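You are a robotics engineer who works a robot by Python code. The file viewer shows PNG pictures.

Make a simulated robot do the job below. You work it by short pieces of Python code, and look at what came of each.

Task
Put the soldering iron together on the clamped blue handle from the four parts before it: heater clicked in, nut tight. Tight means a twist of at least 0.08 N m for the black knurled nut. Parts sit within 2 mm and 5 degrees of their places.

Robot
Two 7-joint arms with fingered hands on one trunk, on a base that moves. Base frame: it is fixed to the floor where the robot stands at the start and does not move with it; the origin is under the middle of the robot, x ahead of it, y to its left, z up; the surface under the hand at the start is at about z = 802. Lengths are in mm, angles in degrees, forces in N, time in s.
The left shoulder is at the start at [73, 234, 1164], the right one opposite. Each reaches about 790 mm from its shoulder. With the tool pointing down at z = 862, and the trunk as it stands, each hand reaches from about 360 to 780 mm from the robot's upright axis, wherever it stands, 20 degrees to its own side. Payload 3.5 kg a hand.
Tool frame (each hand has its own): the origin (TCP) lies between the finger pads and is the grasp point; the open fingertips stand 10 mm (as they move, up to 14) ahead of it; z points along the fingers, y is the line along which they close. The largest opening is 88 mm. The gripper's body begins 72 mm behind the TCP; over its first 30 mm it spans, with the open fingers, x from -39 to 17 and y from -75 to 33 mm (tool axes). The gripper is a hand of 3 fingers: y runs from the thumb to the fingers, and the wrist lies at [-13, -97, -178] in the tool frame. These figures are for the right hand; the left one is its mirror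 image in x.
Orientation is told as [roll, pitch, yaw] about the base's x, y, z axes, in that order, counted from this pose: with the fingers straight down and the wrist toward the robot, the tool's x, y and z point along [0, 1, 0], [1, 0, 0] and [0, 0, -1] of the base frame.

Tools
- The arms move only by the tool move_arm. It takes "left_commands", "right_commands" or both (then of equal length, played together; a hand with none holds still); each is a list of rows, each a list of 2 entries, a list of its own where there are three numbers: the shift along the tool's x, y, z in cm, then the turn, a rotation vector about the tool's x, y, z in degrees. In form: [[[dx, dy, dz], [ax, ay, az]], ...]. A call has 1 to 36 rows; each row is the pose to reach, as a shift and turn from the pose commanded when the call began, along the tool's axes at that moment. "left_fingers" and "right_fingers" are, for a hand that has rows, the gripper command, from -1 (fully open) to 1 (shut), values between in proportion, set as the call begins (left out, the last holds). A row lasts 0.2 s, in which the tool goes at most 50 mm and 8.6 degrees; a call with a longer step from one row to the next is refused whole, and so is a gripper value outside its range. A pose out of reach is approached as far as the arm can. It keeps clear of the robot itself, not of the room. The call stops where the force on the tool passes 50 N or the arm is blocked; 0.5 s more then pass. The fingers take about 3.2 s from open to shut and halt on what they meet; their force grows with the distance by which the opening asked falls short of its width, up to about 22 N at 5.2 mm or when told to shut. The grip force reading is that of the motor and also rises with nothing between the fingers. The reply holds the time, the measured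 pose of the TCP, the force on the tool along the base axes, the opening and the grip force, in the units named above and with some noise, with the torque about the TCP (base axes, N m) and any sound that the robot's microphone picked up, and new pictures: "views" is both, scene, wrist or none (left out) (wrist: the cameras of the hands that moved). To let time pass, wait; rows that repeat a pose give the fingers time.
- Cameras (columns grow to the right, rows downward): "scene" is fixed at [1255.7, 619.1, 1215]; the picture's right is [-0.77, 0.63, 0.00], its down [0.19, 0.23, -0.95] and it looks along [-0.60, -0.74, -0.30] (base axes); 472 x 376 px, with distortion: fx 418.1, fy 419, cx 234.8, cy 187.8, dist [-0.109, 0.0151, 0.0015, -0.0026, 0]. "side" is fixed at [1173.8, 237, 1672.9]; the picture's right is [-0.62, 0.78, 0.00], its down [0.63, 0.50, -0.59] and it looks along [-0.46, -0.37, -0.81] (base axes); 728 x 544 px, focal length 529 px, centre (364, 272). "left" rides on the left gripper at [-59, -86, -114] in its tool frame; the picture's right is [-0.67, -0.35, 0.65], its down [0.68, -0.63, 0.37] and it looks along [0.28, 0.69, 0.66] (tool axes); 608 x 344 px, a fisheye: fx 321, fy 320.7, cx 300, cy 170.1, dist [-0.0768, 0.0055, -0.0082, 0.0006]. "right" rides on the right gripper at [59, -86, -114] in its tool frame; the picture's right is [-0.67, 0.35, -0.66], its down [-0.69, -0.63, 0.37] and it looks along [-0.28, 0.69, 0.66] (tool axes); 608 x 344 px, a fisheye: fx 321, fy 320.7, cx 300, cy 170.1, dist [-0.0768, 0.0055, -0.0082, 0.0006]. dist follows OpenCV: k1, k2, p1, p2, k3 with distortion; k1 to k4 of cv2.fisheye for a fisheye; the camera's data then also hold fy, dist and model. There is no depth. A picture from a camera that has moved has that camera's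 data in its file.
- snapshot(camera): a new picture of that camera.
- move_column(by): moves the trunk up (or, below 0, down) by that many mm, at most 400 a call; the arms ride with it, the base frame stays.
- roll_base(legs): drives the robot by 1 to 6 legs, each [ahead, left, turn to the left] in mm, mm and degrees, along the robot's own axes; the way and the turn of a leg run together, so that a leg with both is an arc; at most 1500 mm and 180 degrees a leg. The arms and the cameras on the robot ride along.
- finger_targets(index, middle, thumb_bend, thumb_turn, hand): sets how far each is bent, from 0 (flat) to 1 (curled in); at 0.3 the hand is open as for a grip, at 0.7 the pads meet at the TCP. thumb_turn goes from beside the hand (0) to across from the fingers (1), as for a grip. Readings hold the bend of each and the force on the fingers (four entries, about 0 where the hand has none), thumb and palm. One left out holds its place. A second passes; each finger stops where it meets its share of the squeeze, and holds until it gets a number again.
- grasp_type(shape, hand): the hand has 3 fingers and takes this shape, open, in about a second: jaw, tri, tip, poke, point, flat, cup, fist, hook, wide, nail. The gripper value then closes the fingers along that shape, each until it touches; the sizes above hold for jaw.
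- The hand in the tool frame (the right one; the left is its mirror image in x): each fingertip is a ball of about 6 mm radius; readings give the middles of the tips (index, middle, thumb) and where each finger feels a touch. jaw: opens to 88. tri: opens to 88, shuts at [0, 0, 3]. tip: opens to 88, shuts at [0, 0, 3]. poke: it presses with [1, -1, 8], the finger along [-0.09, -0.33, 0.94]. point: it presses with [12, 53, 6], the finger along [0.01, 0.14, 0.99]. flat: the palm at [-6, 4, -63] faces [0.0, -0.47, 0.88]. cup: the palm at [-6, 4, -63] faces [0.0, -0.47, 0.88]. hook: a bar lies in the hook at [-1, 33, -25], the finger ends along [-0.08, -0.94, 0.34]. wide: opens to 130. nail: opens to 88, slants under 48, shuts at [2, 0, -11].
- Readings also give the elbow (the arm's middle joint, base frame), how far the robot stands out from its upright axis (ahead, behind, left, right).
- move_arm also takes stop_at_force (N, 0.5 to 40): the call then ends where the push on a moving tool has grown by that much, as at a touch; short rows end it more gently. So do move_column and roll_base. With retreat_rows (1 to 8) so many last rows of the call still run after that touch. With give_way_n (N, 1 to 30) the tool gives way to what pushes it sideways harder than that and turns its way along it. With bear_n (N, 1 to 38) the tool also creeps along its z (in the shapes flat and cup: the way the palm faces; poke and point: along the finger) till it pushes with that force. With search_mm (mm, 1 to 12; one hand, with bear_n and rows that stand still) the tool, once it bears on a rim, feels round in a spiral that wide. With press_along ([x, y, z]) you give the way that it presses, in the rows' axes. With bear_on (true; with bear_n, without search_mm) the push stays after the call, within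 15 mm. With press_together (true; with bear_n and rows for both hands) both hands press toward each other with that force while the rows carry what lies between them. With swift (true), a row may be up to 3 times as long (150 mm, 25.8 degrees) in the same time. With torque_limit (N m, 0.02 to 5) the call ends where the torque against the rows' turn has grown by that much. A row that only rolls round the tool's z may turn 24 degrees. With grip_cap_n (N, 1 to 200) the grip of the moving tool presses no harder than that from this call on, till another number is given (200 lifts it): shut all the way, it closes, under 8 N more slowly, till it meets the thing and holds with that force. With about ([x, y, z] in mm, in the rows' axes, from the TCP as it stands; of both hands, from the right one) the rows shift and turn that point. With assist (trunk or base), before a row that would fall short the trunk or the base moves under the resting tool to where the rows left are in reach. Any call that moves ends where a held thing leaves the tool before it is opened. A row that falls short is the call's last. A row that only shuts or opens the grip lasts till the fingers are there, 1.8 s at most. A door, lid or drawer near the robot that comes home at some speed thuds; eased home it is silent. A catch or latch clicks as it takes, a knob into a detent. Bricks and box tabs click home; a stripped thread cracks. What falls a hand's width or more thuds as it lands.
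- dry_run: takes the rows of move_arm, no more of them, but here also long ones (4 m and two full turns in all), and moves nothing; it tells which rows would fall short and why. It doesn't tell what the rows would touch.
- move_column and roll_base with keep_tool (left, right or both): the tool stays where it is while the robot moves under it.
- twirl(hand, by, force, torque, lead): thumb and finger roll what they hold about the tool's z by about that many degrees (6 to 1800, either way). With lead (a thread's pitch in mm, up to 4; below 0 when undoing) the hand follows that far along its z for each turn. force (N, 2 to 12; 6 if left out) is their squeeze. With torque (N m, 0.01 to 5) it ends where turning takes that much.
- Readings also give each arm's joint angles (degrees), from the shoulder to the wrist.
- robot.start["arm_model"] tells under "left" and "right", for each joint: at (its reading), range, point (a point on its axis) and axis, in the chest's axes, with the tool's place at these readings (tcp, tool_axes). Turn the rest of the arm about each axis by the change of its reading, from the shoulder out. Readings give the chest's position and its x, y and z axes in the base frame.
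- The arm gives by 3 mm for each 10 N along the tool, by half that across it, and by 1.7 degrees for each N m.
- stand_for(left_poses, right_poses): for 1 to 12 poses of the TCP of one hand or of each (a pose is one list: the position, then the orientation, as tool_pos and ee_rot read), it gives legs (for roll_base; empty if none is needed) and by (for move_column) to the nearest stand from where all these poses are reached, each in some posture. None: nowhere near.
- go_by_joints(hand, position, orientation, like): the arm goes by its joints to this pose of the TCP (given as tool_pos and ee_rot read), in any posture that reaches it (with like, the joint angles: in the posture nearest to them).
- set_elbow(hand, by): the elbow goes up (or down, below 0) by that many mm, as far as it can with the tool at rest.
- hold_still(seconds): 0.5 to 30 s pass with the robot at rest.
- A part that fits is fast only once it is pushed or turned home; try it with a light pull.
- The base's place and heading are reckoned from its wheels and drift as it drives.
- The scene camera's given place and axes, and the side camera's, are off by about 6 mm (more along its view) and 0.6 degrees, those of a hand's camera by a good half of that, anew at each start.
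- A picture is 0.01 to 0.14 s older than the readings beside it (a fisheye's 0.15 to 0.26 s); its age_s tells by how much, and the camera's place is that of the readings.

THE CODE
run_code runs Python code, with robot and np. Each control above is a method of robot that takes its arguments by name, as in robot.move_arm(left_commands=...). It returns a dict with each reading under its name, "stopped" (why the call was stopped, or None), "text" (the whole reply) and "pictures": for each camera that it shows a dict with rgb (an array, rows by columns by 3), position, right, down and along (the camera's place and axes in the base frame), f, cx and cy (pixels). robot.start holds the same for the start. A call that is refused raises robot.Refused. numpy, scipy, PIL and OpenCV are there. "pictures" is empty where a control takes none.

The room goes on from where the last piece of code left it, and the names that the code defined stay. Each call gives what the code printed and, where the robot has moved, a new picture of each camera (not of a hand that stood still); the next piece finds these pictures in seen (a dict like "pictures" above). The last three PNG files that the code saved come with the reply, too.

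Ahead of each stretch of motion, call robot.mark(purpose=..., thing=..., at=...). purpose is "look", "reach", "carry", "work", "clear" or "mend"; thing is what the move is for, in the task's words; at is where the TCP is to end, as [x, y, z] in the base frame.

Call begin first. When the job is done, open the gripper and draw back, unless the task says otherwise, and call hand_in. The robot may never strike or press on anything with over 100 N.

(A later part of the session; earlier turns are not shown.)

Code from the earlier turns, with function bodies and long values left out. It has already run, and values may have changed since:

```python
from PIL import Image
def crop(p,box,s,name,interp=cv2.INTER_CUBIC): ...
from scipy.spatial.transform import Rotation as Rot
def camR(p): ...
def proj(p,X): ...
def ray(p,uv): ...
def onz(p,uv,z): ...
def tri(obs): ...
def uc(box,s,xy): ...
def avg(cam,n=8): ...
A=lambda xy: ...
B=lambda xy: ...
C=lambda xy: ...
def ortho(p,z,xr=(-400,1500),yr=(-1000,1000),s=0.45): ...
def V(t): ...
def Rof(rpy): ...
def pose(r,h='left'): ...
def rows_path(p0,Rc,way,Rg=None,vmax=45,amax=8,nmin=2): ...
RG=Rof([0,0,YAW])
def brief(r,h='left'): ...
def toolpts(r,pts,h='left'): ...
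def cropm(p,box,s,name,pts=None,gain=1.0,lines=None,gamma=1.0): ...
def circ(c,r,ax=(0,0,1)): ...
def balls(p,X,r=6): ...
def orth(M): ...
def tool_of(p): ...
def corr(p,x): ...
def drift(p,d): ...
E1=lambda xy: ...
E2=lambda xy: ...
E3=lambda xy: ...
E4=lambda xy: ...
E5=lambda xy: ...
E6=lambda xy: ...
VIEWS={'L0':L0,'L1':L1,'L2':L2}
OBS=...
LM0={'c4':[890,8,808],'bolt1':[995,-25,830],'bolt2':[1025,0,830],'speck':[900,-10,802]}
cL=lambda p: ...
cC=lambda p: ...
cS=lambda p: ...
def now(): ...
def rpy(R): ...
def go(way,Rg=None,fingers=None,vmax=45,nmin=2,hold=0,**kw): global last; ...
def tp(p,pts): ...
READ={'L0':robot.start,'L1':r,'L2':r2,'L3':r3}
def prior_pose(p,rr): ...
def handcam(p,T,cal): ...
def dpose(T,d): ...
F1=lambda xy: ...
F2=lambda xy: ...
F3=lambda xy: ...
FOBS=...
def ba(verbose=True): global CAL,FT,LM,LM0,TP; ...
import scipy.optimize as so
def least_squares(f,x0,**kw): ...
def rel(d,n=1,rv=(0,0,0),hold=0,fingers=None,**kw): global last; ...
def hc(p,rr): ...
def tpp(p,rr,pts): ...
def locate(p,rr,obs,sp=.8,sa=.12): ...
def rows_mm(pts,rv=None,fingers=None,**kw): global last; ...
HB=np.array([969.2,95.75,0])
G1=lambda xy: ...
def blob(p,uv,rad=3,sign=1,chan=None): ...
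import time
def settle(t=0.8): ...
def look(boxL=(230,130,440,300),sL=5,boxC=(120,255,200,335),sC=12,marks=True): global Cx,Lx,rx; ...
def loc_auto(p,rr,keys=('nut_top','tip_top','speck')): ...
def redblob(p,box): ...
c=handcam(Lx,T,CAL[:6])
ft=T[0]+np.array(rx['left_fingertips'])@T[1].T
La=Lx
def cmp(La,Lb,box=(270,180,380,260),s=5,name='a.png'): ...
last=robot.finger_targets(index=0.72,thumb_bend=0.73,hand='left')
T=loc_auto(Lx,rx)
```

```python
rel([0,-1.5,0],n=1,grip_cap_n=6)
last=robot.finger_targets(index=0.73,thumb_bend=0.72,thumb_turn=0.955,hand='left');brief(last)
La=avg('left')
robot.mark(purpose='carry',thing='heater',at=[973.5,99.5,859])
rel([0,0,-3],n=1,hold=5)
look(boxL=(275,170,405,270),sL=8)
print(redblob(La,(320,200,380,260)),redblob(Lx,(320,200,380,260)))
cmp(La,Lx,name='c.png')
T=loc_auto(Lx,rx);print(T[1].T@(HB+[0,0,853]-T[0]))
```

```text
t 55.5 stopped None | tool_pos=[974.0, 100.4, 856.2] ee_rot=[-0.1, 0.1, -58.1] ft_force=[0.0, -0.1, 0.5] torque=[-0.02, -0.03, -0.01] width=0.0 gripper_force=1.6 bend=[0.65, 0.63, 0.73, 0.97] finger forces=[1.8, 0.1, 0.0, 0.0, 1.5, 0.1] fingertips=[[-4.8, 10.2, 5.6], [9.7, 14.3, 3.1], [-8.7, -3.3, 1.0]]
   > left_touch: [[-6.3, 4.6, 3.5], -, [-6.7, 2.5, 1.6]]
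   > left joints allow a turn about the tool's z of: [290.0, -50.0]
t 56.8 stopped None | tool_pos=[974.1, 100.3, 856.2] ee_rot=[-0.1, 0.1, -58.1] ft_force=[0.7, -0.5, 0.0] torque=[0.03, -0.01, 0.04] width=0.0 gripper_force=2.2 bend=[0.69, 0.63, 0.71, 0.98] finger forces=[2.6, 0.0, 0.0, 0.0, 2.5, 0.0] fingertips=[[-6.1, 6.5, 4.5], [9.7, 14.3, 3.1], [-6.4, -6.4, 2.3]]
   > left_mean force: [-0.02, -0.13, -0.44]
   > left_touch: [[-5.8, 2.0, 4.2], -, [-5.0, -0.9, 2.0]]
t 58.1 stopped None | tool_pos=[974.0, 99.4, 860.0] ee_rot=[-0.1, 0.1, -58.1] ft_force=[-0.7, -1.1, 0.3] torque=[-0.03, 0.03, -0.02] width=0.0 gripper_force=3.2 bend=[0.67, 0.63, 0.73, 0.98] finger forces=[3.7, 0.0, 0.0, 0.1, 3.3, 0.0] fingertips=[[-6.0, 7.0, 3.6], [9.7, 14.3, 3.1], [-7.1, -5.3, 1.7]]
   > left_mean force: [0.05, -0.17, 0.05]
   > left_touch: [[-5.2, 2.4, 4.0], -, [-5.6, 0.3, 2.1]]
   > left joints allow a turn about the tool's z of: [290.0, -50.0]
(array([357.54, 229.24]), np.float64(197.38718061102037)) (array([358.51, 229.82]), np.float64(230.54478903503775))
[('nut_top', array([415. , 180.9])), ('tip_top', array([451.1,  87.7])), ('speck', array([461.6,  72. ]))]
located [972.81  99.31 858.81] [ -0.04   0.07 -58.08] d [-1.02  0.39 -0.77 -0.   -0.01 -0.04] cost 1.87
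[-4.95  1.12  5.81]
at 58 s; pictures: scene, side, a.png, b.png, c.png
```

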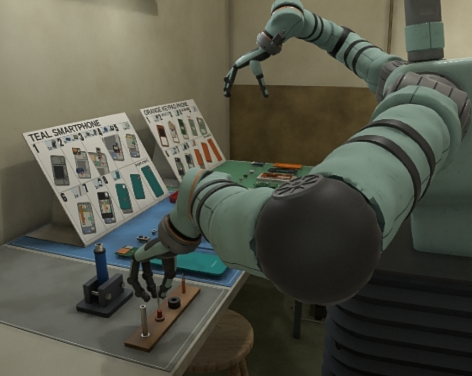

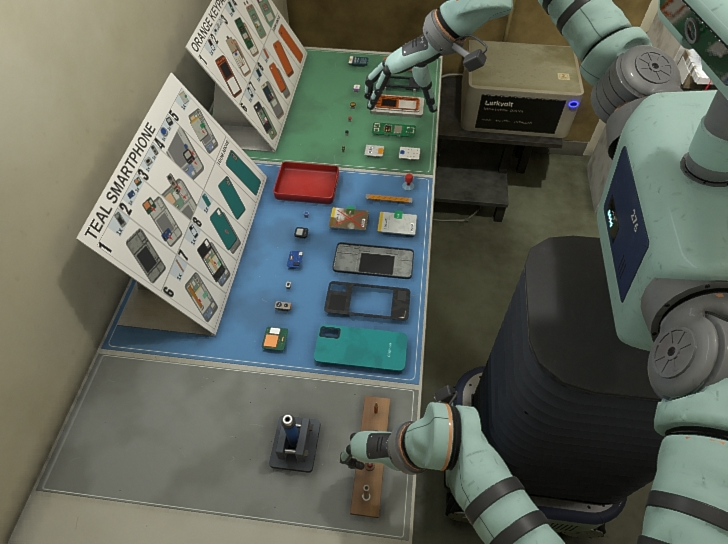

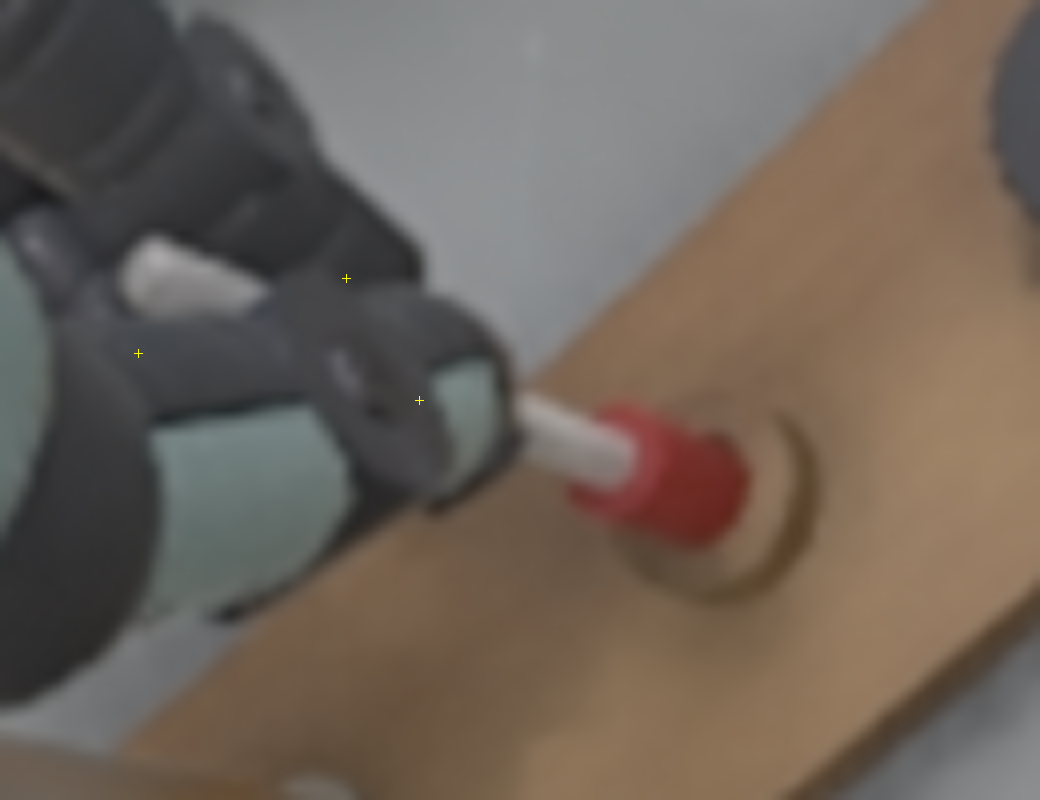

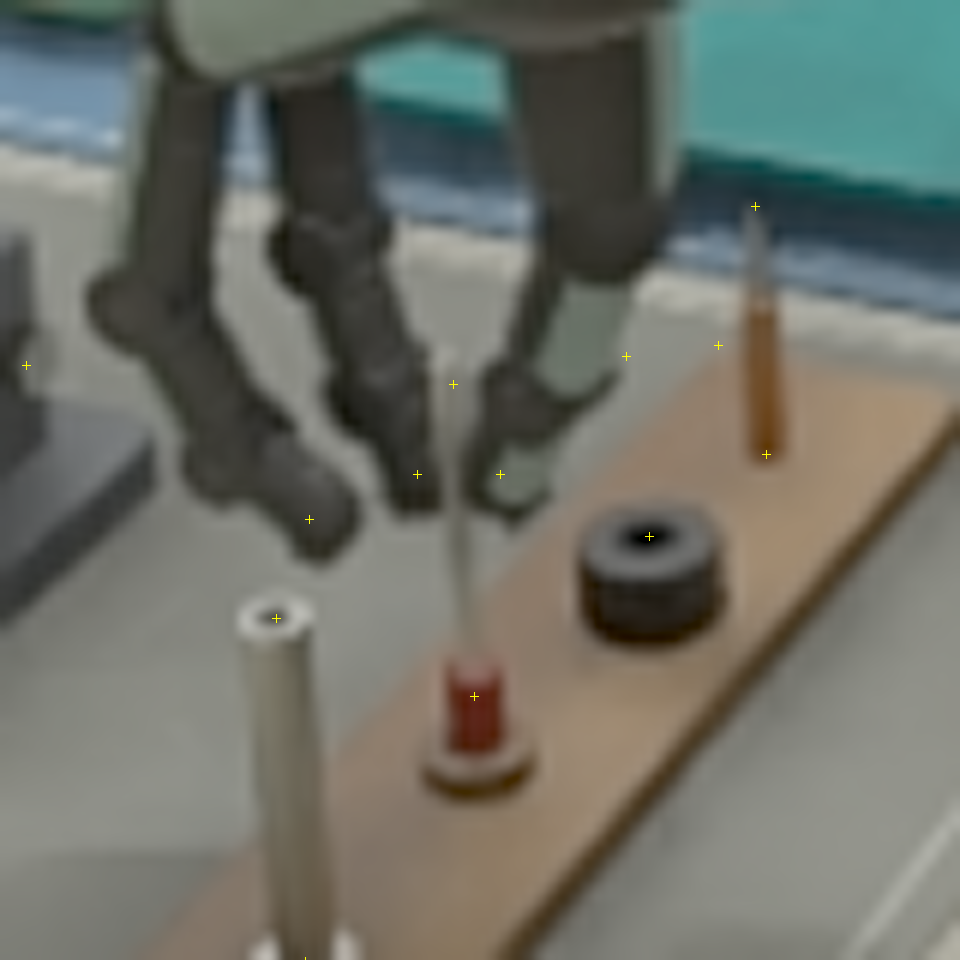

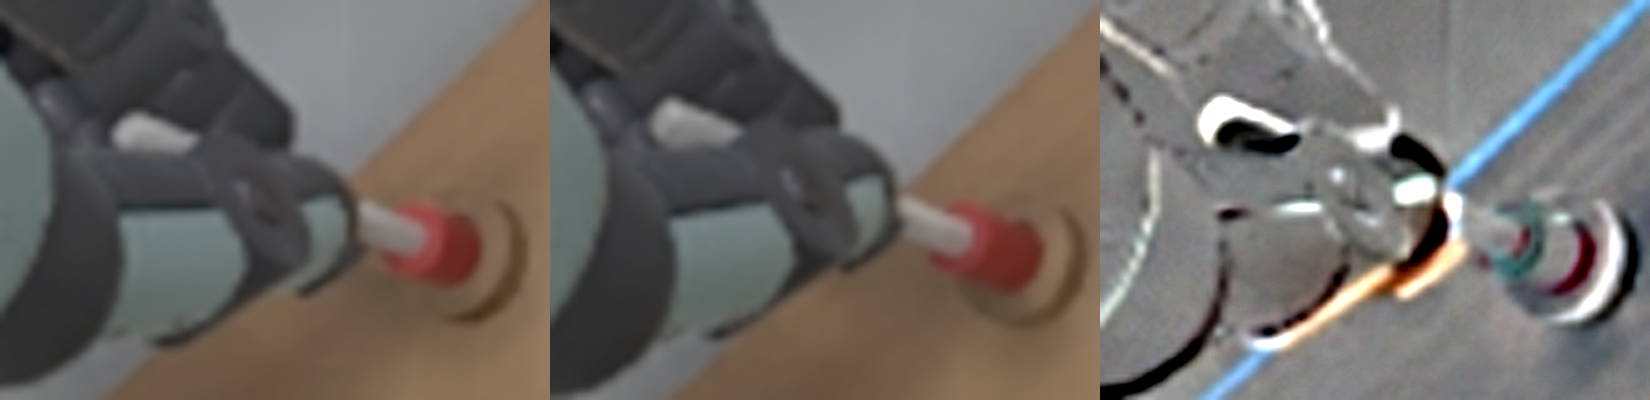

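```python
def go(way,p0,Rg=None,fingers=None,vmax=45,nmin=2,hold=0,Rc=None,**kw):
    global last
    Rc=RG if Rc is None else Rc
    rows=rows_path(np.array(p0,float),Rc,way,Rg,vmax=vmax,nmin=nmin);rows+=[rows[-1]]*hold
    if fingers is not None: kw['left_fingers']=fingers
    last=robot.move_arm(left_commands=rows,**kw);brief(last);return last
def bez(*c,n=24):
    c=np.array(c,float);from math import comb
    k=len(c)-1;return [sum(comb(k,i)*t**i*(1-t)**(k-i)*c[i] for i in range(k+1)) for t in np.linspace(0,1,n+1)[1:]]
RG=Rof([0,0,-58.1]);HT=LM['handle_top'].copy()
goal=HT+[0,0,8]-RG@np.array([-5.4,1.3,45.5]);print(goal)
robot.mark(purpose='carry',thing='heater',at=goal.tolist())
go(bez(T[0],T[0]+[0,0,70],T[0]+[0,0,125],goal+[0,0,35],goal),T[0],vmax=24,hold=3)
look(boxL=(275,170,425,280),sL=7,boxC=(65,185,145,275),sC=11)
Sx=avg('side');cropm(cS(Sx),(250,380,330,450),11,'c.png',[HT],gamma=.7);None
```

```text
[1020.73  -17.88  970.14]
t 59.0 stopped stopped in row 3 (left hand): the held thing left the tool; the commanded pose is now the measured one | tool_pos=[975.0, 97.9, 894.6] ee_rot=[-0.1, 0.1, -58.1] ft_force=[-0.1, -0.7, 1.0] torque=[0.01, -0.02, 0.03] width=0.0 gripper_force=0.1 bend=[0.7, 0.63, 0.71, 0.98] finger forces=[0.0, 0.0, 0.0, 0.0, 0.0, 0.0] fingertips=[[-5.1, 5.4, 3.0], [9.7, 14.3, 3.1], [-5.9, -5.0, 1.7]]
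   > left joints allow a turn about the tool's z of: [300.0, -50.0]
   > stopped in row 3 (left hand): the held thing left the tool; the commanded pose is now the measured one
at 59 s; pictures: scene, left, side, a.png, b.png, c.png
```

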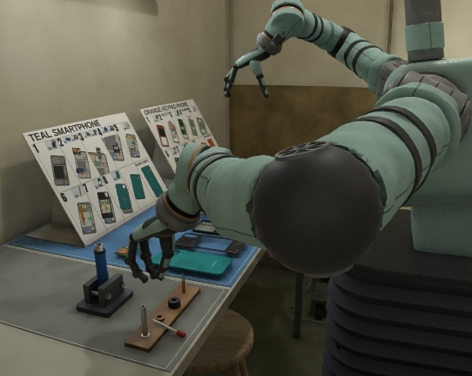

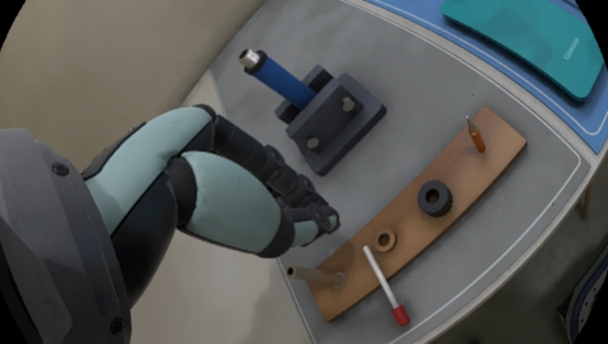

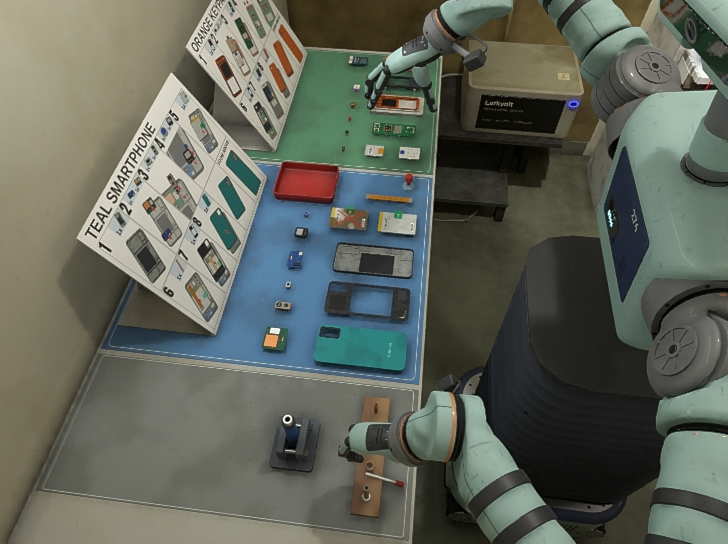

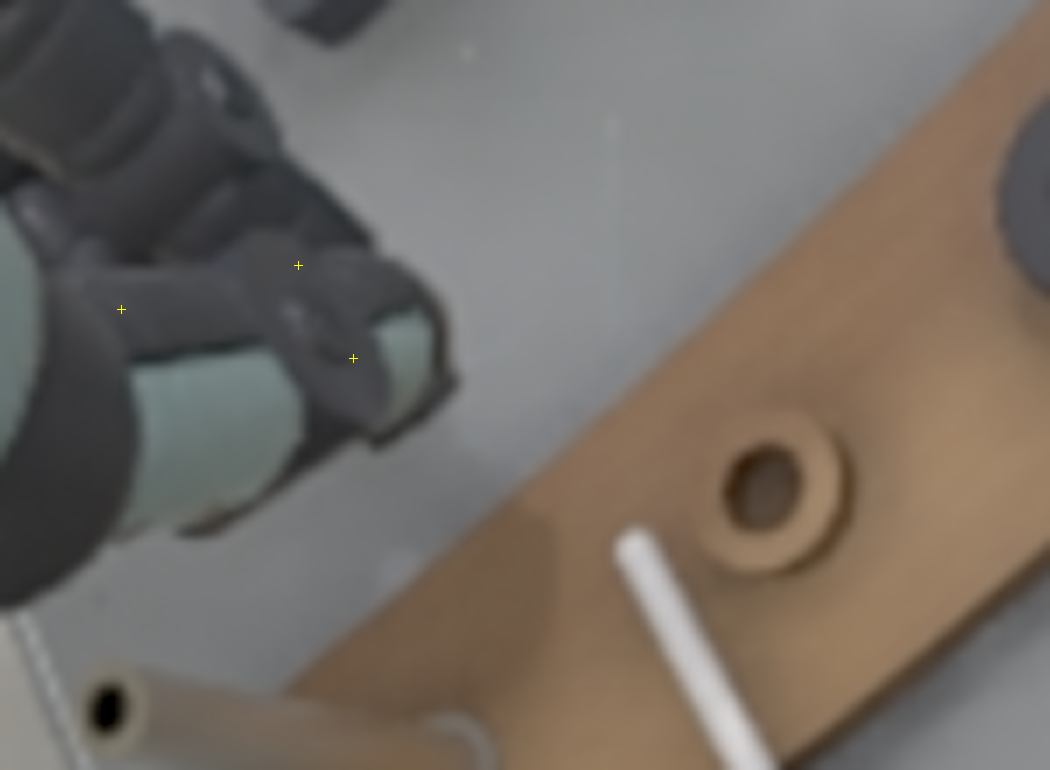

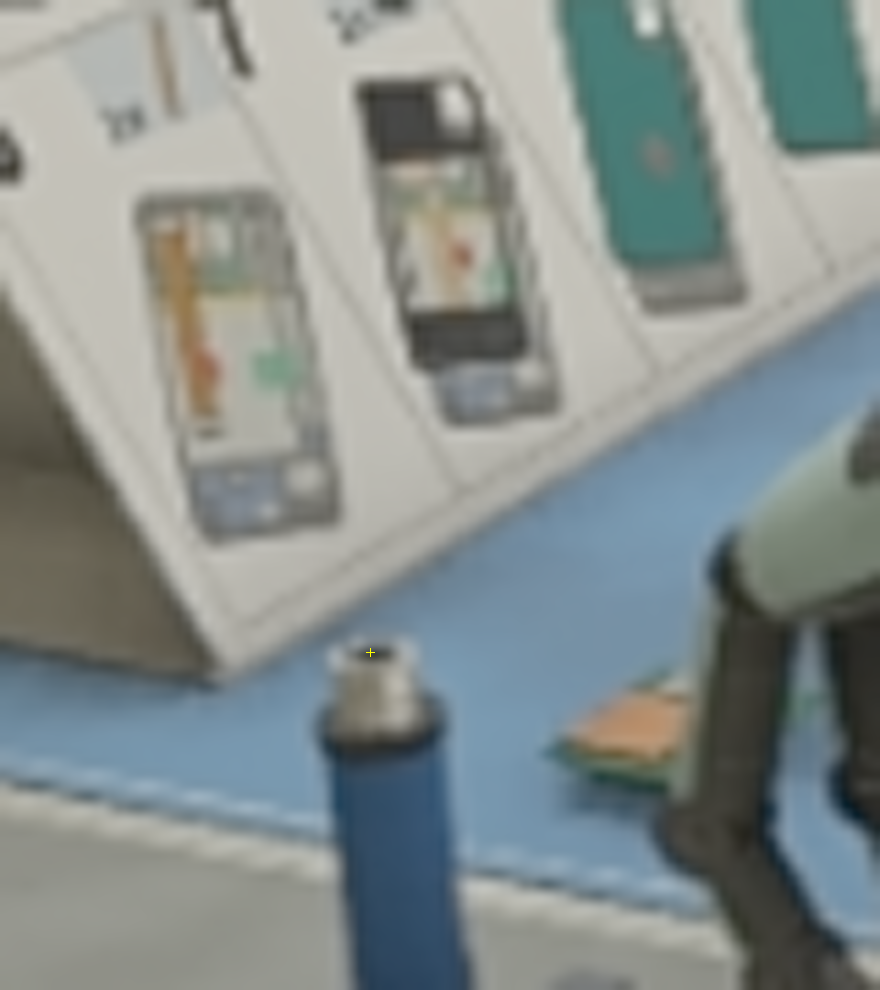

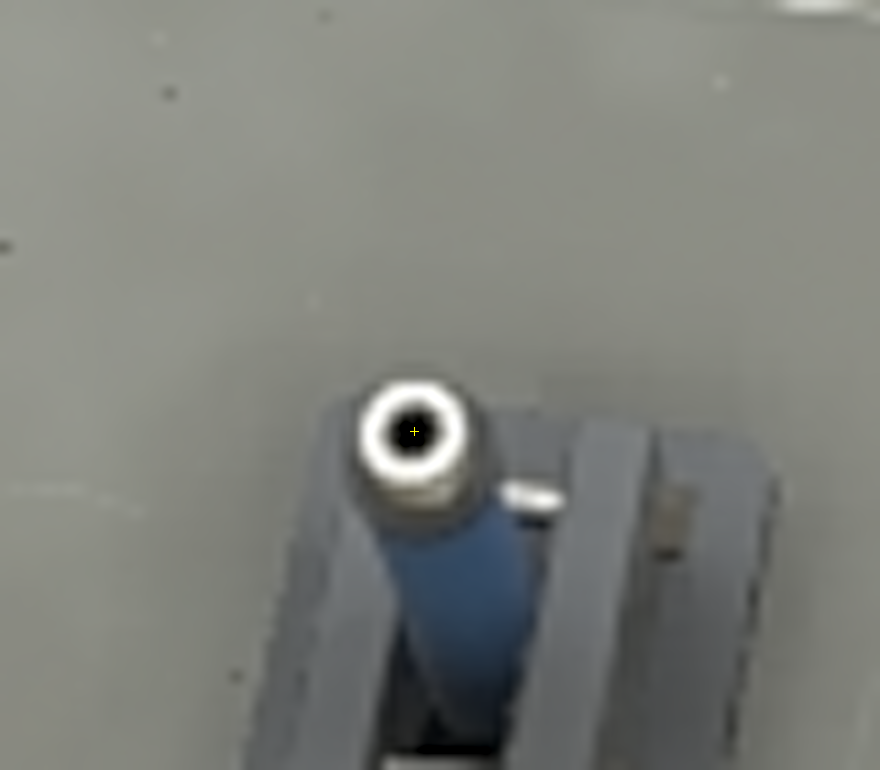

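```python
time.sleep(2.2)
look(boxL=(330,215,450,340),sL=8,boxC=(125,290,205,360),sC=13,marks=False)
Sx=avg('side');cropm(cS(Sx),(345,450,425,520),13,'c.png',None,gamma=.7)
T=loc_auto(Lx,rx)
print(Lx['age_s'],Cx['age_s'],Sx['age_s'])
```

```text
[('nut_top', array([432. , 195.9])), ('tip_top', array([466.5, 116.5])), ('speck', array([472.5,  94.2]))]
located [972.84 100.53 890.58] [  0.08   0.15 -58.2 ] d [-2.11  2.63 -3.56  0.13 -0.06 -0.08] cost 25.52
0.22 0.1 0.061
at 59 s; pictures: a.png, b.png, c.png
```

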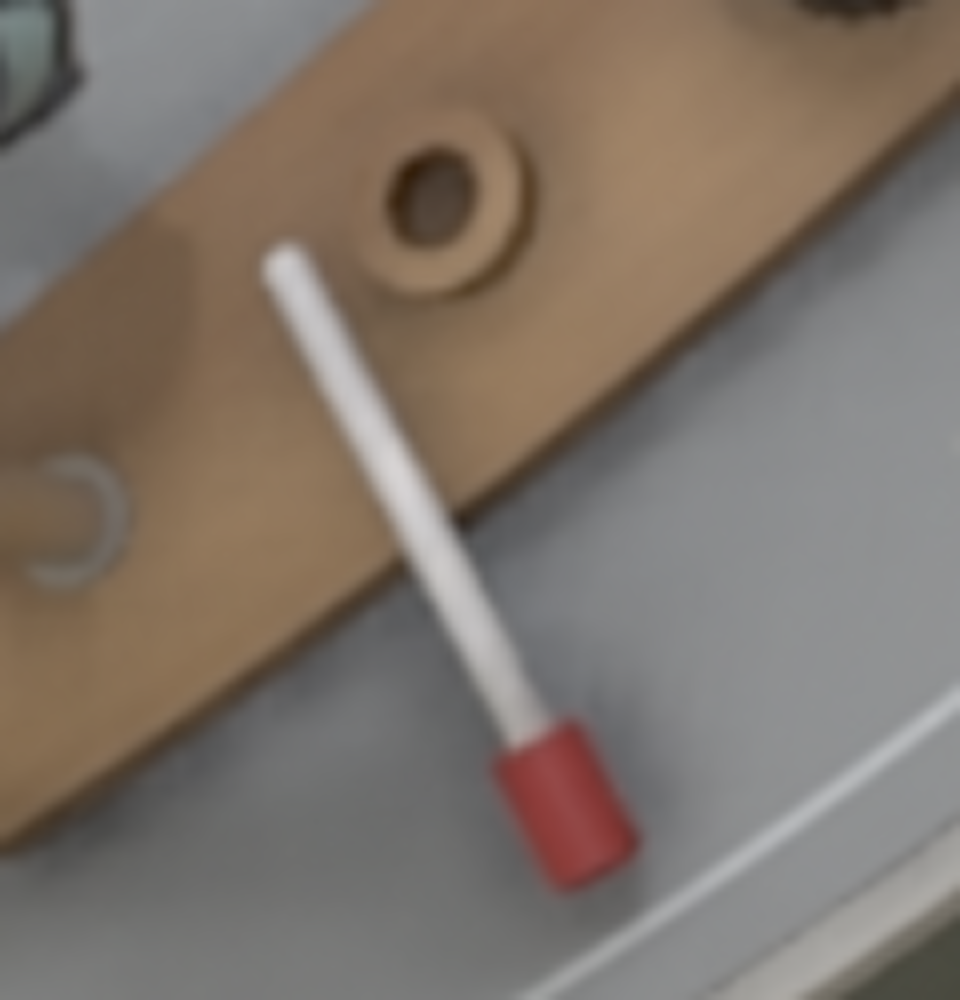

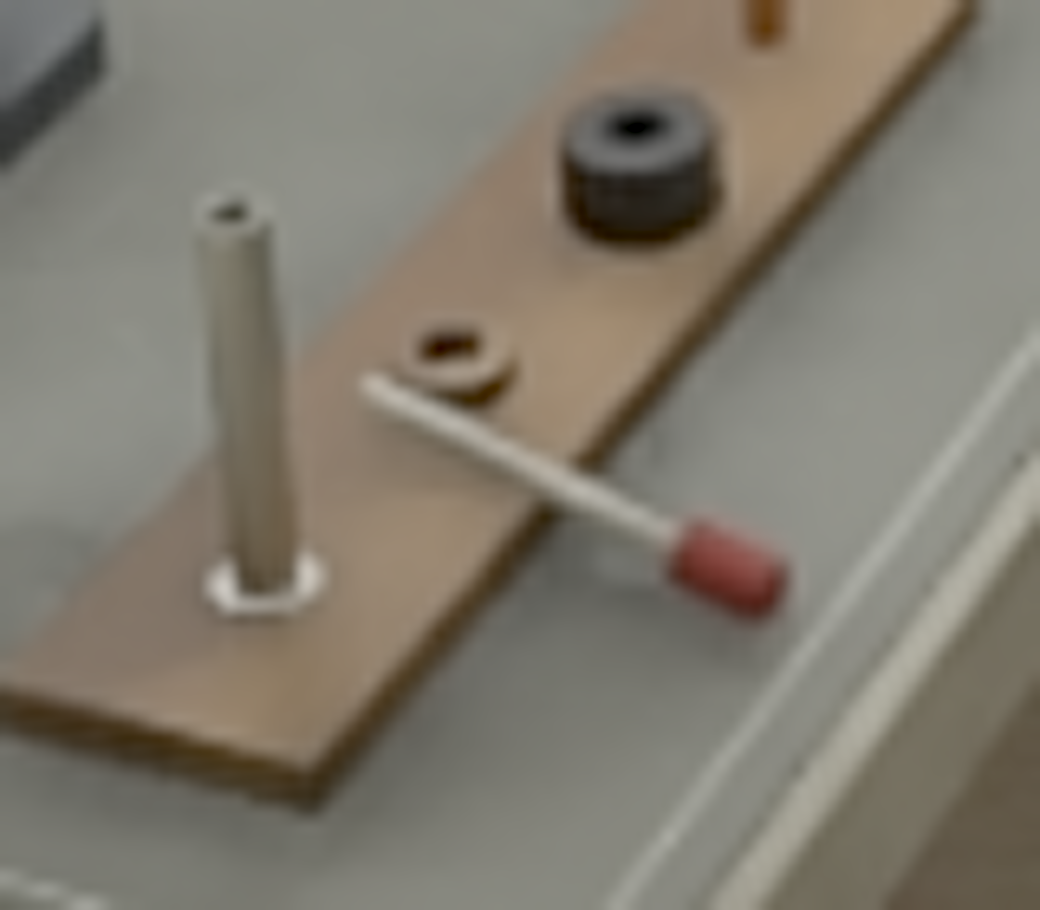

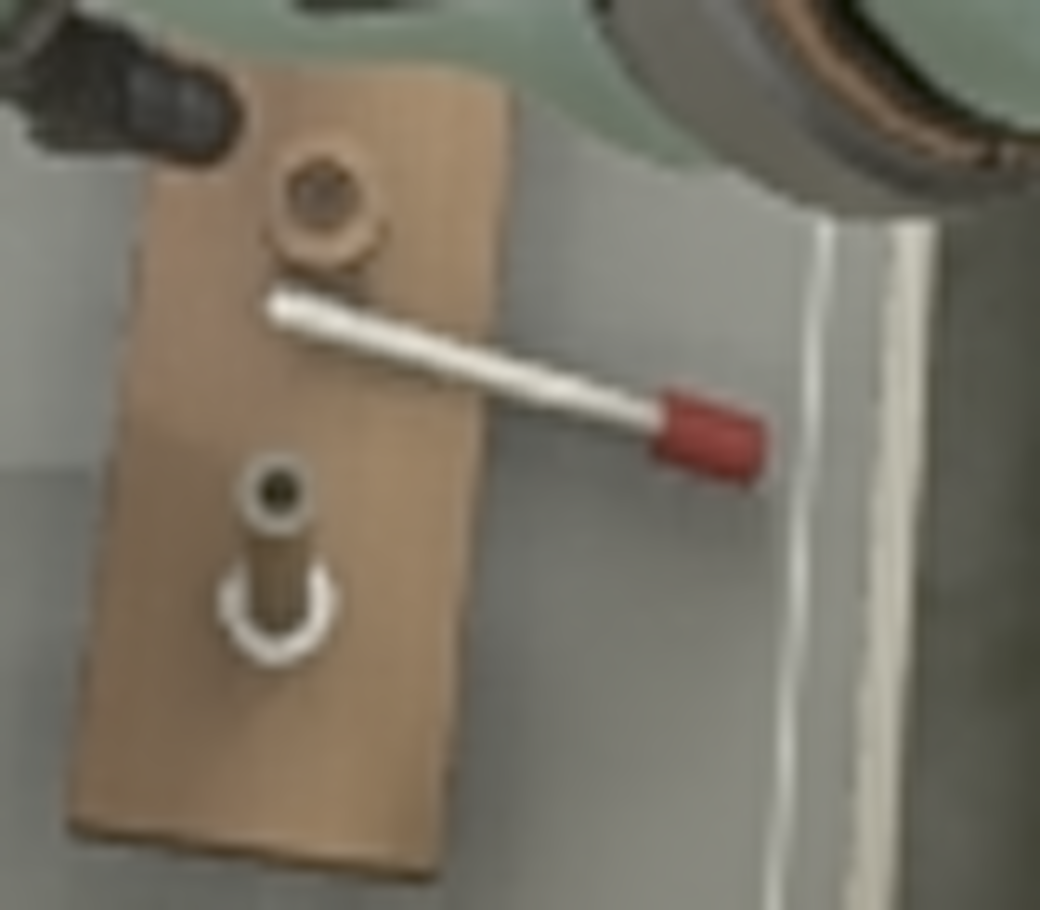

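```python
Ha=lambda xy:uc((330,215),8,xy);Hb=lambda xy:uc((125,290),13,xy);Hc=lambda xy:uc((345,450),13,xy)
LM['ring']=HB+[0,0,814.4]
Lf,Cf,Sf,rf=Lx,Cx,Sx,rx
Tf=locate(Lf,rf,[('nut_top',(432,195.9),.4),('tip_top',(466.5,116.5),.6),('speck',(472.5,94.2),.5),('ring',Ha((431,196)),.4),('sleeve_base',Ha((68,522)),.5),('sleeve_top',uc((275,170),7,(108,711)),.4)],sp=3,sa=.2)
cf=handcam(Lf,Tf,CAL[:6])
E={}
for k,v in {'top':[(283,255),(368,384),(275,305)],'sh':[(535,740),(688,549),(660,422)],'bot':[(603,866),(768,593),(762,449)]}.items():
    obs=[(cf,Ha(v[0]),.4),(cC(Cf),Hb(v[1]),.4),(cS(Sf),Hc(v[2]),.4)]
    s=so.least_squares(lambda X:np.concatenate([(proj(p,X)-uv)/w for p,uv,w in obs]),tri([o[:2] for o in obs])[0]);E[k]=s.x;print(k,s.x,s.fun*.4)
ax=E['top']-E['bot'];print(np.linalg.norm(ax));ax/=np.linalg.norm(ax);print(ax,np.degrees(np.arctan2(ax[1],ax[0])),np.degrees(np.arcsin(ax[2])))
e=LM['c2']-LM['c3'];e/=np.linalg.norm(e);en=np.array([-e[1],e[0],0]);print('edge az',np.degrees(np.arctan2(e[1],e[0])))
for k in E: print(k,'from edge',(E[k]-LM['c3'])@en)
def Rxz(x,z):
    x=np.array(x,float);x/=np.linalg.norm(x);z=np.array(z,float);z-=x*(x@z);z/=np.linalg.norm(z);return np.array([x,np.cross(z,x),z]).T
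az=lambda a:np.array([np.cos(np.radians(a)),np.sin(np.radians(a)),0])
def torows(poses,p0,Rc): return [[(Rc.T@(np.array(p)-p0)/10).tolist(),Rot.from_matrix(Rc.T@R).as_rotvec(degrees=True).tolist()] for p,R in poses]
p0,Rc=pose(last)
G=E['sh']+ax*12
for nm,sg in [('II',1),('I',-1)]:
    Rp=Rxz(sg*ax,(0,0,-1))
    for phi in ([25,0,-30,-60] if sg==1 else [-20,-58,-100]):
        Ri=Rxz((0,0,sg),az(phi))
        ps=[(G+[0,0,85],Rp),(G,Rp),(G+[0,0,150],Rp),(HT+[0,0,60],Ri),(HT+[0,0,14],Ri)]
        print(nm,phi,robot.dry_run(left_commands=torows(ps,p0,Rc))['text'].split('\nleft fingertips')[0])
```

```text
located [973.1   99.71 887.81] [ -0.05   0.1  -58.07] d [-1.84  1.81 -6.33  0.02  0.02  0.04] cost 5.6
top [982.7   99.19 817.18] [-0.11  0.03  0.08  0.24 -0.01 -0.32]
sh [962.64 142.49 808.95] [-0.1  -0.03  0.26  0.14 -0.08 -0.12]
bot [957.22 153.69 806.64] [-0.24 -0.21  0.88  0.14 -0.19  0.1 ]
61.08403289672467
[ 0.42 -0.89  0.17] -64.94210148406133 9.935951460121391
edge az 32.10629543149819
top from edge -25.891395377095353
sh from edge 21.44751649074567
bot from edge 33.82172445605831
II 25 every row is in reach
II 0 every row is in reach
II -30 every row is in reach
II -60 every row is in reach
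I -20 left hand would fall short: row 3, 4, 5 (row 3: the arm would meet the robot's body; short by 30.0 mm and 0.0 degrees; another posture of the arm reaches the last pose; with assist the robot looks for a place from which the rows are in reach)
I -58 left hand would fall short: row 3 (row 3: the arm would meet the robot's body; short by 30.0 mm and 0.0 degrees; another posture of the arm reaches the last pose; with assist the robot looks for a place from which the rows are in reach)
I -100 left hand would fall short: row 3 (row 3: the arm would meet the robot's body; short by 30.0 mm and 0.0 degrees; another posture of the arm reaches the last pose; with assist the robot looks for a place from which the rows are in reach)
at 59 s; pictures: scene, side
```

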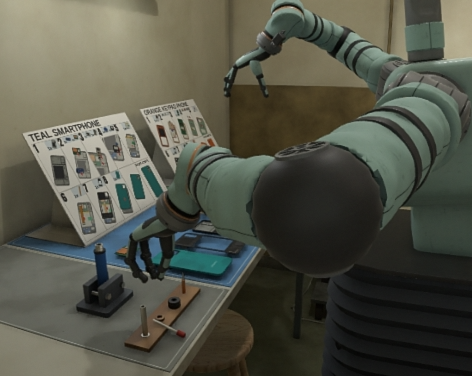

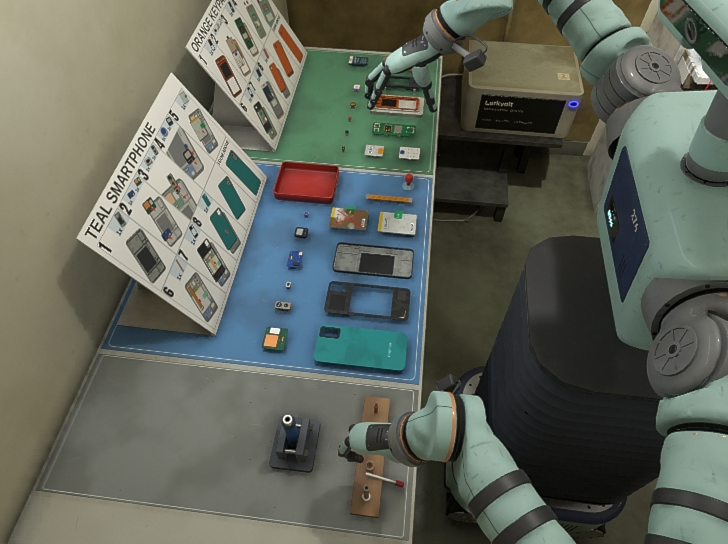

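```python
Rp=Rxz(az(-56.5)*np.cos(np.radians(10))+np.array([0,0,np.sin(np.radians(10))]),(0,0,-1))
s_=((E['sh']-LM['c3'])@en-14.0)/-(ax@en);G=E['sh']+ax*s_-[0,0,.3];print(s_,G)
Gt=G-Rp@np.array([0,-1.1,3.2]);print(Gt,rpy(Rp))
def dry(way,p0,Rc,Rg,vmax=45):
    t=robot.dry_run(left_commands=rows_path(np.array(p0,float),Rc,way,Rg,vmax=vmax))['text'];print(t);return t.startswith('every')
p0,Rc=prior_pose(Lx,rx);p0=p0+[-.8,0,-.3]
pre=Gt-Rp[:,2]*14
way=bez(p0,p0+[-6,20,5],pre-Rp[:,2]*70,pre)
assert dry(way,p0,Rc,Rp)
rows=rows_path(p0,Rc,way,Rp)
# finish the turn before the fingers pass the height of the sleeve
rv=np.array(rows[-1][1]);n=len(rows)+1;rows=rows_path(p0,Rc,way,Rp,nmin=n)
for i,rw in enumerate(rows):
    t=min(1,(i+1)/(n-2));rw[1]=(rv*(.6*t+.4*(3*t*t-2*t**3))).tolist()
robot.mark(purpose='mend',thing='heater',at=pre.tolist())
last=robot.move_arm(left_commands=rows+[rows[-1]]*2,left_fingers=0.62,grip_cap_n=4);brief(last)
print(last['left_joint angles'],last['left_elbow'])
look(boxL=(230,130,440,300),sL=5,boxC=(125,280,215,360),sC=11)
```

```text
7.618498976284049 [965.82 135.69 809.96]
[964.59 135.55 813.11] [  10.     0.  -146.5]
every row is in reach
left fingertips at the last pose, as now bent (base frame): [[957.0, 140.0, 823.0], [957.0, 122.0, 826.0], [964.0, 146.0, 824.0]]
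t 62.6 stopped None | tool_pos=[964.1, 140.3, 827.3] ee_rot=[9.7, 0.1, -146.5] ft_force=[-0.3, -0.1, 0.1] torque=[-0.02, 0.01, 0.0] width=17.1 gripper_force=0.1 bend=[0.62, 0.63, 0.63, 1.0] finger forces=[0.0, 0.1, 0.0, 0.0, 0.0, 0.1] fingertips=[[-6.7, 15.4, 2.4], [7.1, 14.3, 3.4], [-0.2, -15.3, 1.2]]
   > left_mean force: [-0.13, -0.05, 0.0]
   > left joints allow a turn about the tool's z of: [210.0, -30.0]
[25.3, 85.2, -40.8, 112.1, 125.5, -52.0, -63.9] [1014.3, 473.7, 1116.2]
at 63 s; pictures: scene, left, side, a.png, b.png
```

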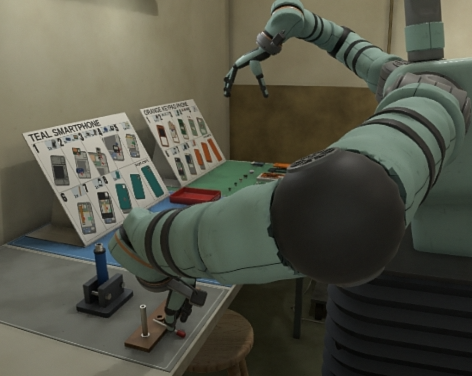

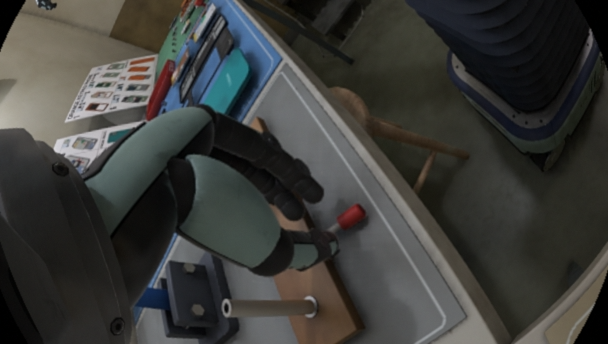

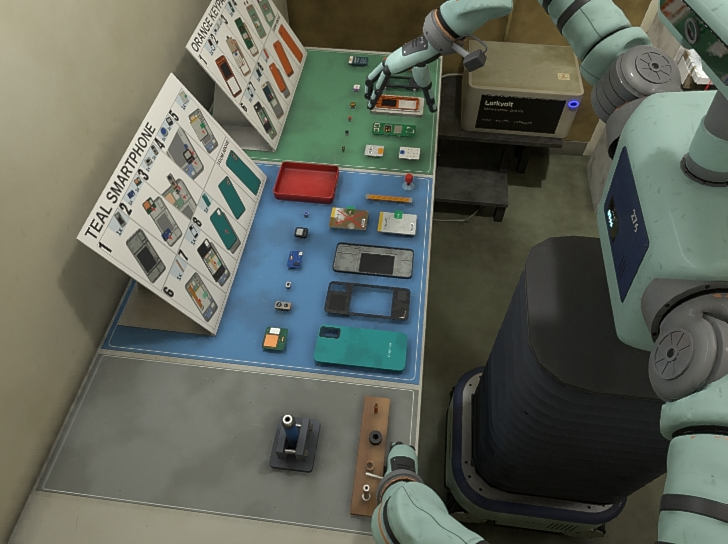

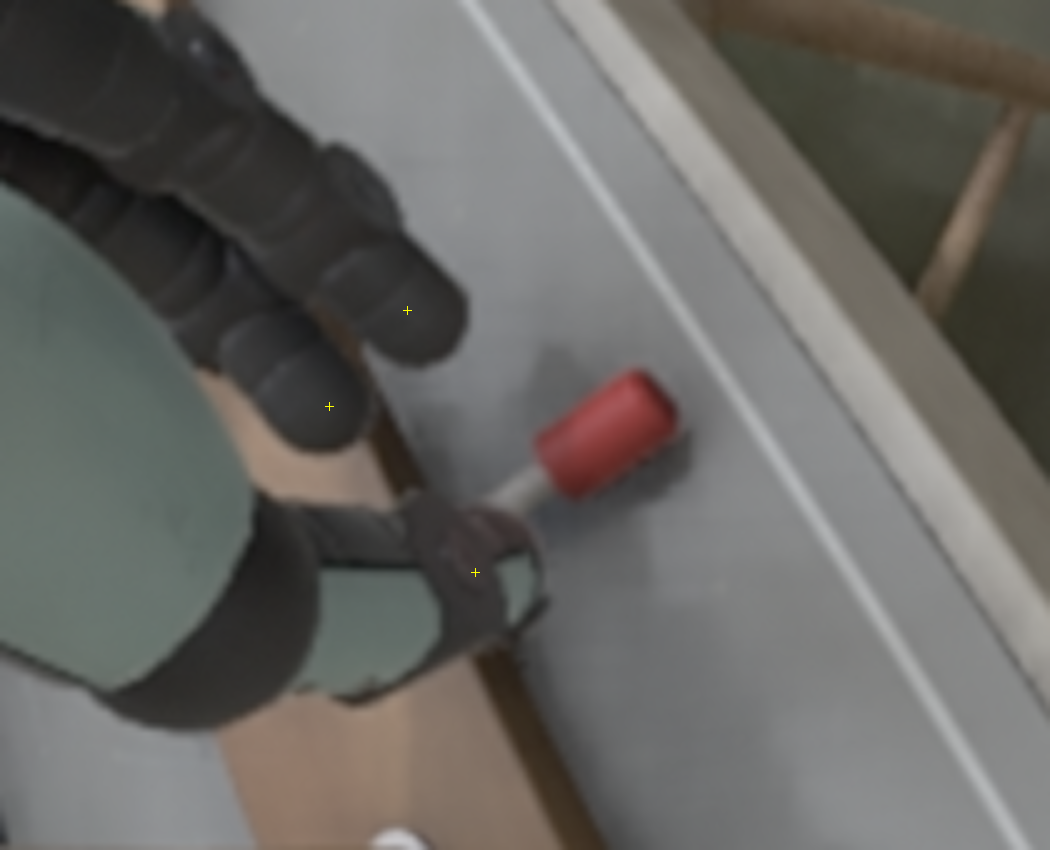

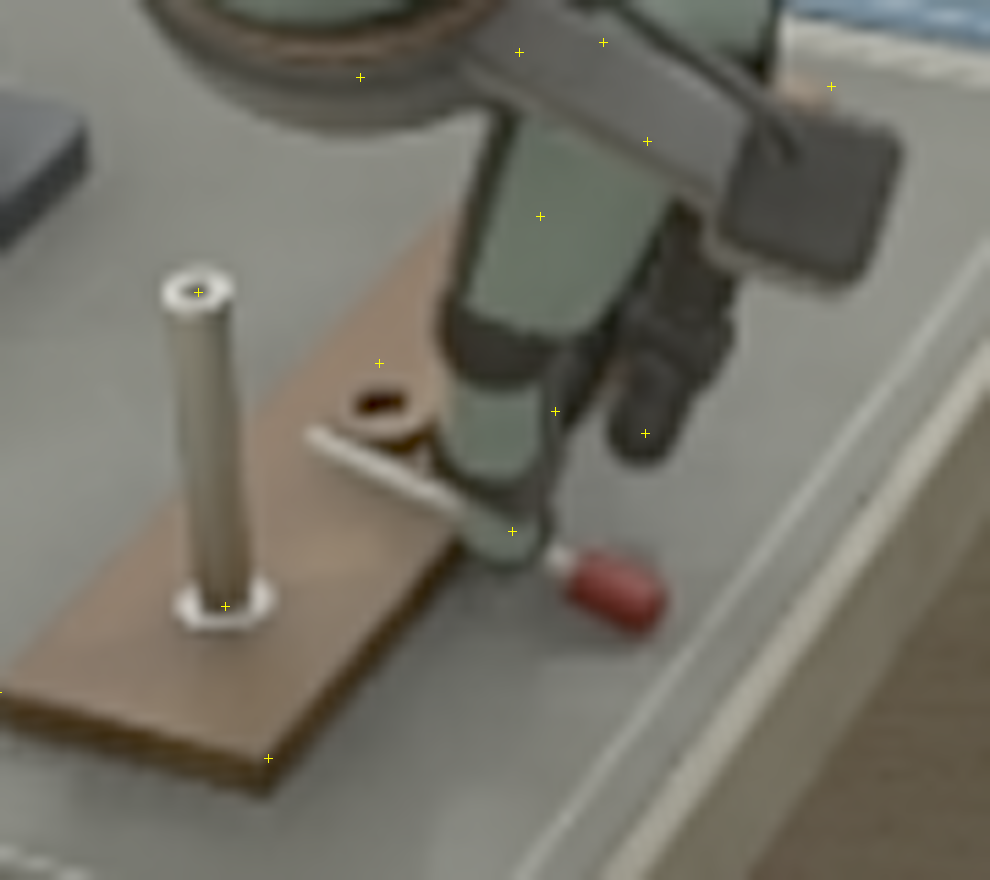

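```python
lm=np.array(list(LM.values()))
cropm(hc(Lx,rx),(170,250,380,344),6,'a.png',lm,gamma=.7)
cropm(hc(Lx,rx),(315,185,385,245),12,'b.png',[E['sh'],E['bot']],lines=[circ(E['sh'],4.3,ax),circ(E['bot'],4.3,ax)],gamma=.7);None
```

```text
at 63 s; pictures: a.png, b.png
```

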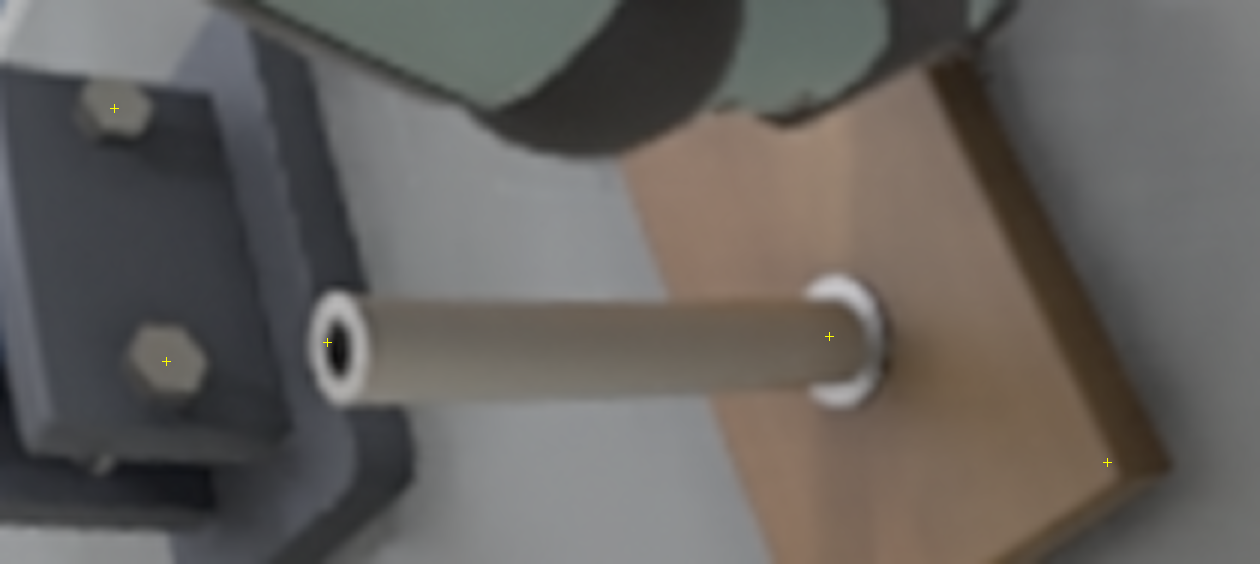

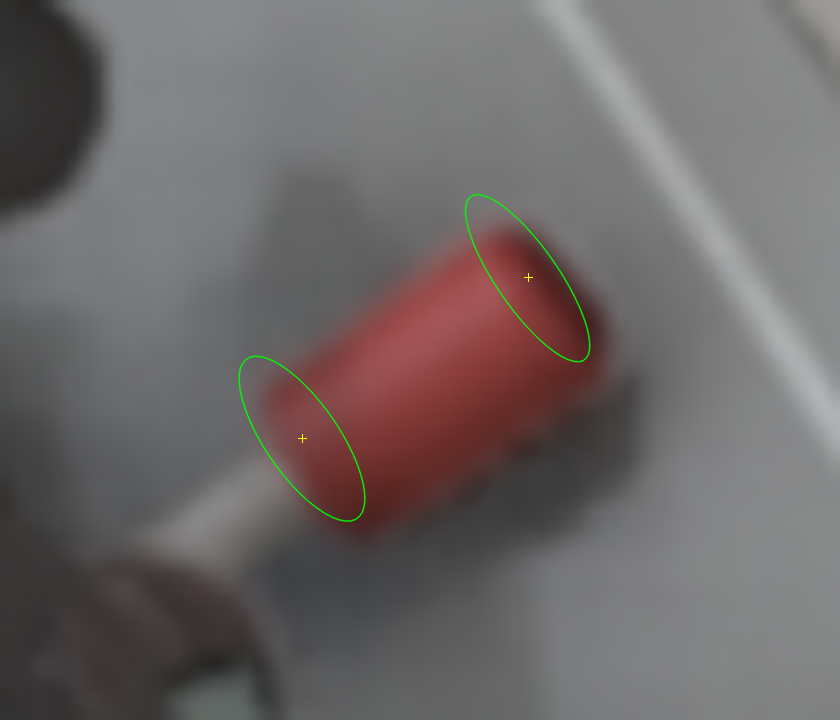

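```python
Ja=lambda xy:uc((170,250),6,xy);Jb=lambda xy:uc((315,185),12,xy);Jc=lambda xy:uc((125,280),11,xy)
VIEWS['Lg']=Lx;READ['Lg']=rx
LM0['p_sh']=E['sh'];LM0['p_bot']=E['bot']
for k,xy,s in [('sleeve_top',(339,349),.3),('sleeve_base',(836,342),.4),('c2',(1124,476),.6),('bolt1',(121,108),.6),('bolt2',(170,360),.5)]: OBS.append(('Lg',k,Ja(xy),s))
OBS+=[('Lg','p_sh',Jb((322,466)),.5),('Lg','p_bot',Jb((558,293)),.5),('scene','p_sh',Hb((688,549)),.4),('scene','p_bot',Hb((770,593)),.6),('side','p_sh',Hc((660,422)),.4),('side','p_bot',Hc((764,449)),.4)]
FOBS+=[('Lg','Lg',rx['left_fingertips'][0],G1((417,315)),.5),('Lg','Lg',rx['left_fingertips'][1],G1((321,403)),.5),('scene','Lg',rx['left_fingertips'][0],Jc((641,433)),.4),('scene','Lg',rx['left_fingertips'][2],Jc((508,532)),.5)]
ring=LM['ring'];ba();LM['ring']=ring
T=TP['Lg']
```

```text
cost 31.868247027180573 n 295 cal [ -0.35   2.84  -3.99   0.29  -0.23  -0.34   3.44  -0.32  -4.6   -0.55  -0.11   0.02  -0.35   0.1   -0.74  -0.08   0.01  -0.27 -10.71   0.57   0.7 ]
c4 [881.85  15.43 809.39]
bolt1 [985.94 -11.3  830.54]
bolt2 [1021.19   11.94  831.3 ]
speck [888.88  -1.82 802.11]
handle_top [1017.07  -21.8   916.42]
sleeve_top [1008.67  120.37  862.49]
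sleeve_base [1008.66  120.29  811.12]
heater_top [969.4   95.91 870.99]
plug_top [969.58  95.95 822.37]
nut_top [930.09  76.31 822.9 ]
tip_top [893.21  48.23 852.08]
tip_base [893.22  48.25 809.43]
c1 [1042.26  116.85  809.26]
c2 [1019.32  152.68  809.4 ]
c3 [858.88  52.17 809.25]
p_sh [963.86 143.12 809.33]
p_bot [957.89 154.3  806.47]
L0 [ 500.95  194.63 1177.53] [-0.05 -0.08  0.15] d [-0.01 -0.08 -0.01]
L1 [ 925.8   -18.51 1177.74] [ -0.02   0.24 -58.14] d [-0.07  0.21 -0.12]
L2 [970.44  88.11 892.9 ] [ -0.04   0.13 -58.1 ] d [ 0.69 -0.05 -1.2 ]
L3 [969.47  94.46 859.69] [ -0.09   0.12 -58.06] d [-0.38  0.32  1.06]
Lg [964.   138.98 827.23] [   9.72    0.09 -146.41] d [-0.11 -0.52  0.16]
('L1', (-5.3, 49.2, 1.7)) [-5.32 49.23  1.68]
('L1', (-0.3, -49.5, 1.3)) [ -0.38 -49.56   1.36]
('L1', (9.1, 49.5, 2.4)) [ 9.05 49.6   2.32]
('L2', (-0.4, 18.8, 1.9)) [-0.34 18.86  1.97]
('L2', (0.1, -19.0, 2.6)) [ -0.37 -19.13   2.48]
('L2', (7.6, -3.7, -38.6)) [  7.45  -3.66 -38.94]
('L3', (-1.3, 14.7, 3.9)) [-0.5  15.55  3.87]
('L3', (-0.8, -16.2, 3.0)) [ -0.56 -16.23   3.14]
('L3', (7.5, -3.2, -39.3)) [  7.5   -3.29 -39.2 ]
('Lg', (-6.7, 15.4, 2.4)) [-6.88 14.84  3.1 ]
('Lg', (-0.2, -15.3, 1.2)) [ -0.13 -15.61   1.52]
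('Lg', (7.1, 14.3, 3.4)) [ 7.46 14.76  2.71]
res side plug_top [ 0.13 -0.68]
res scene L3 [ 0.18 -0.63]
at 63 s; pictures: none, as the robot has not moved
```

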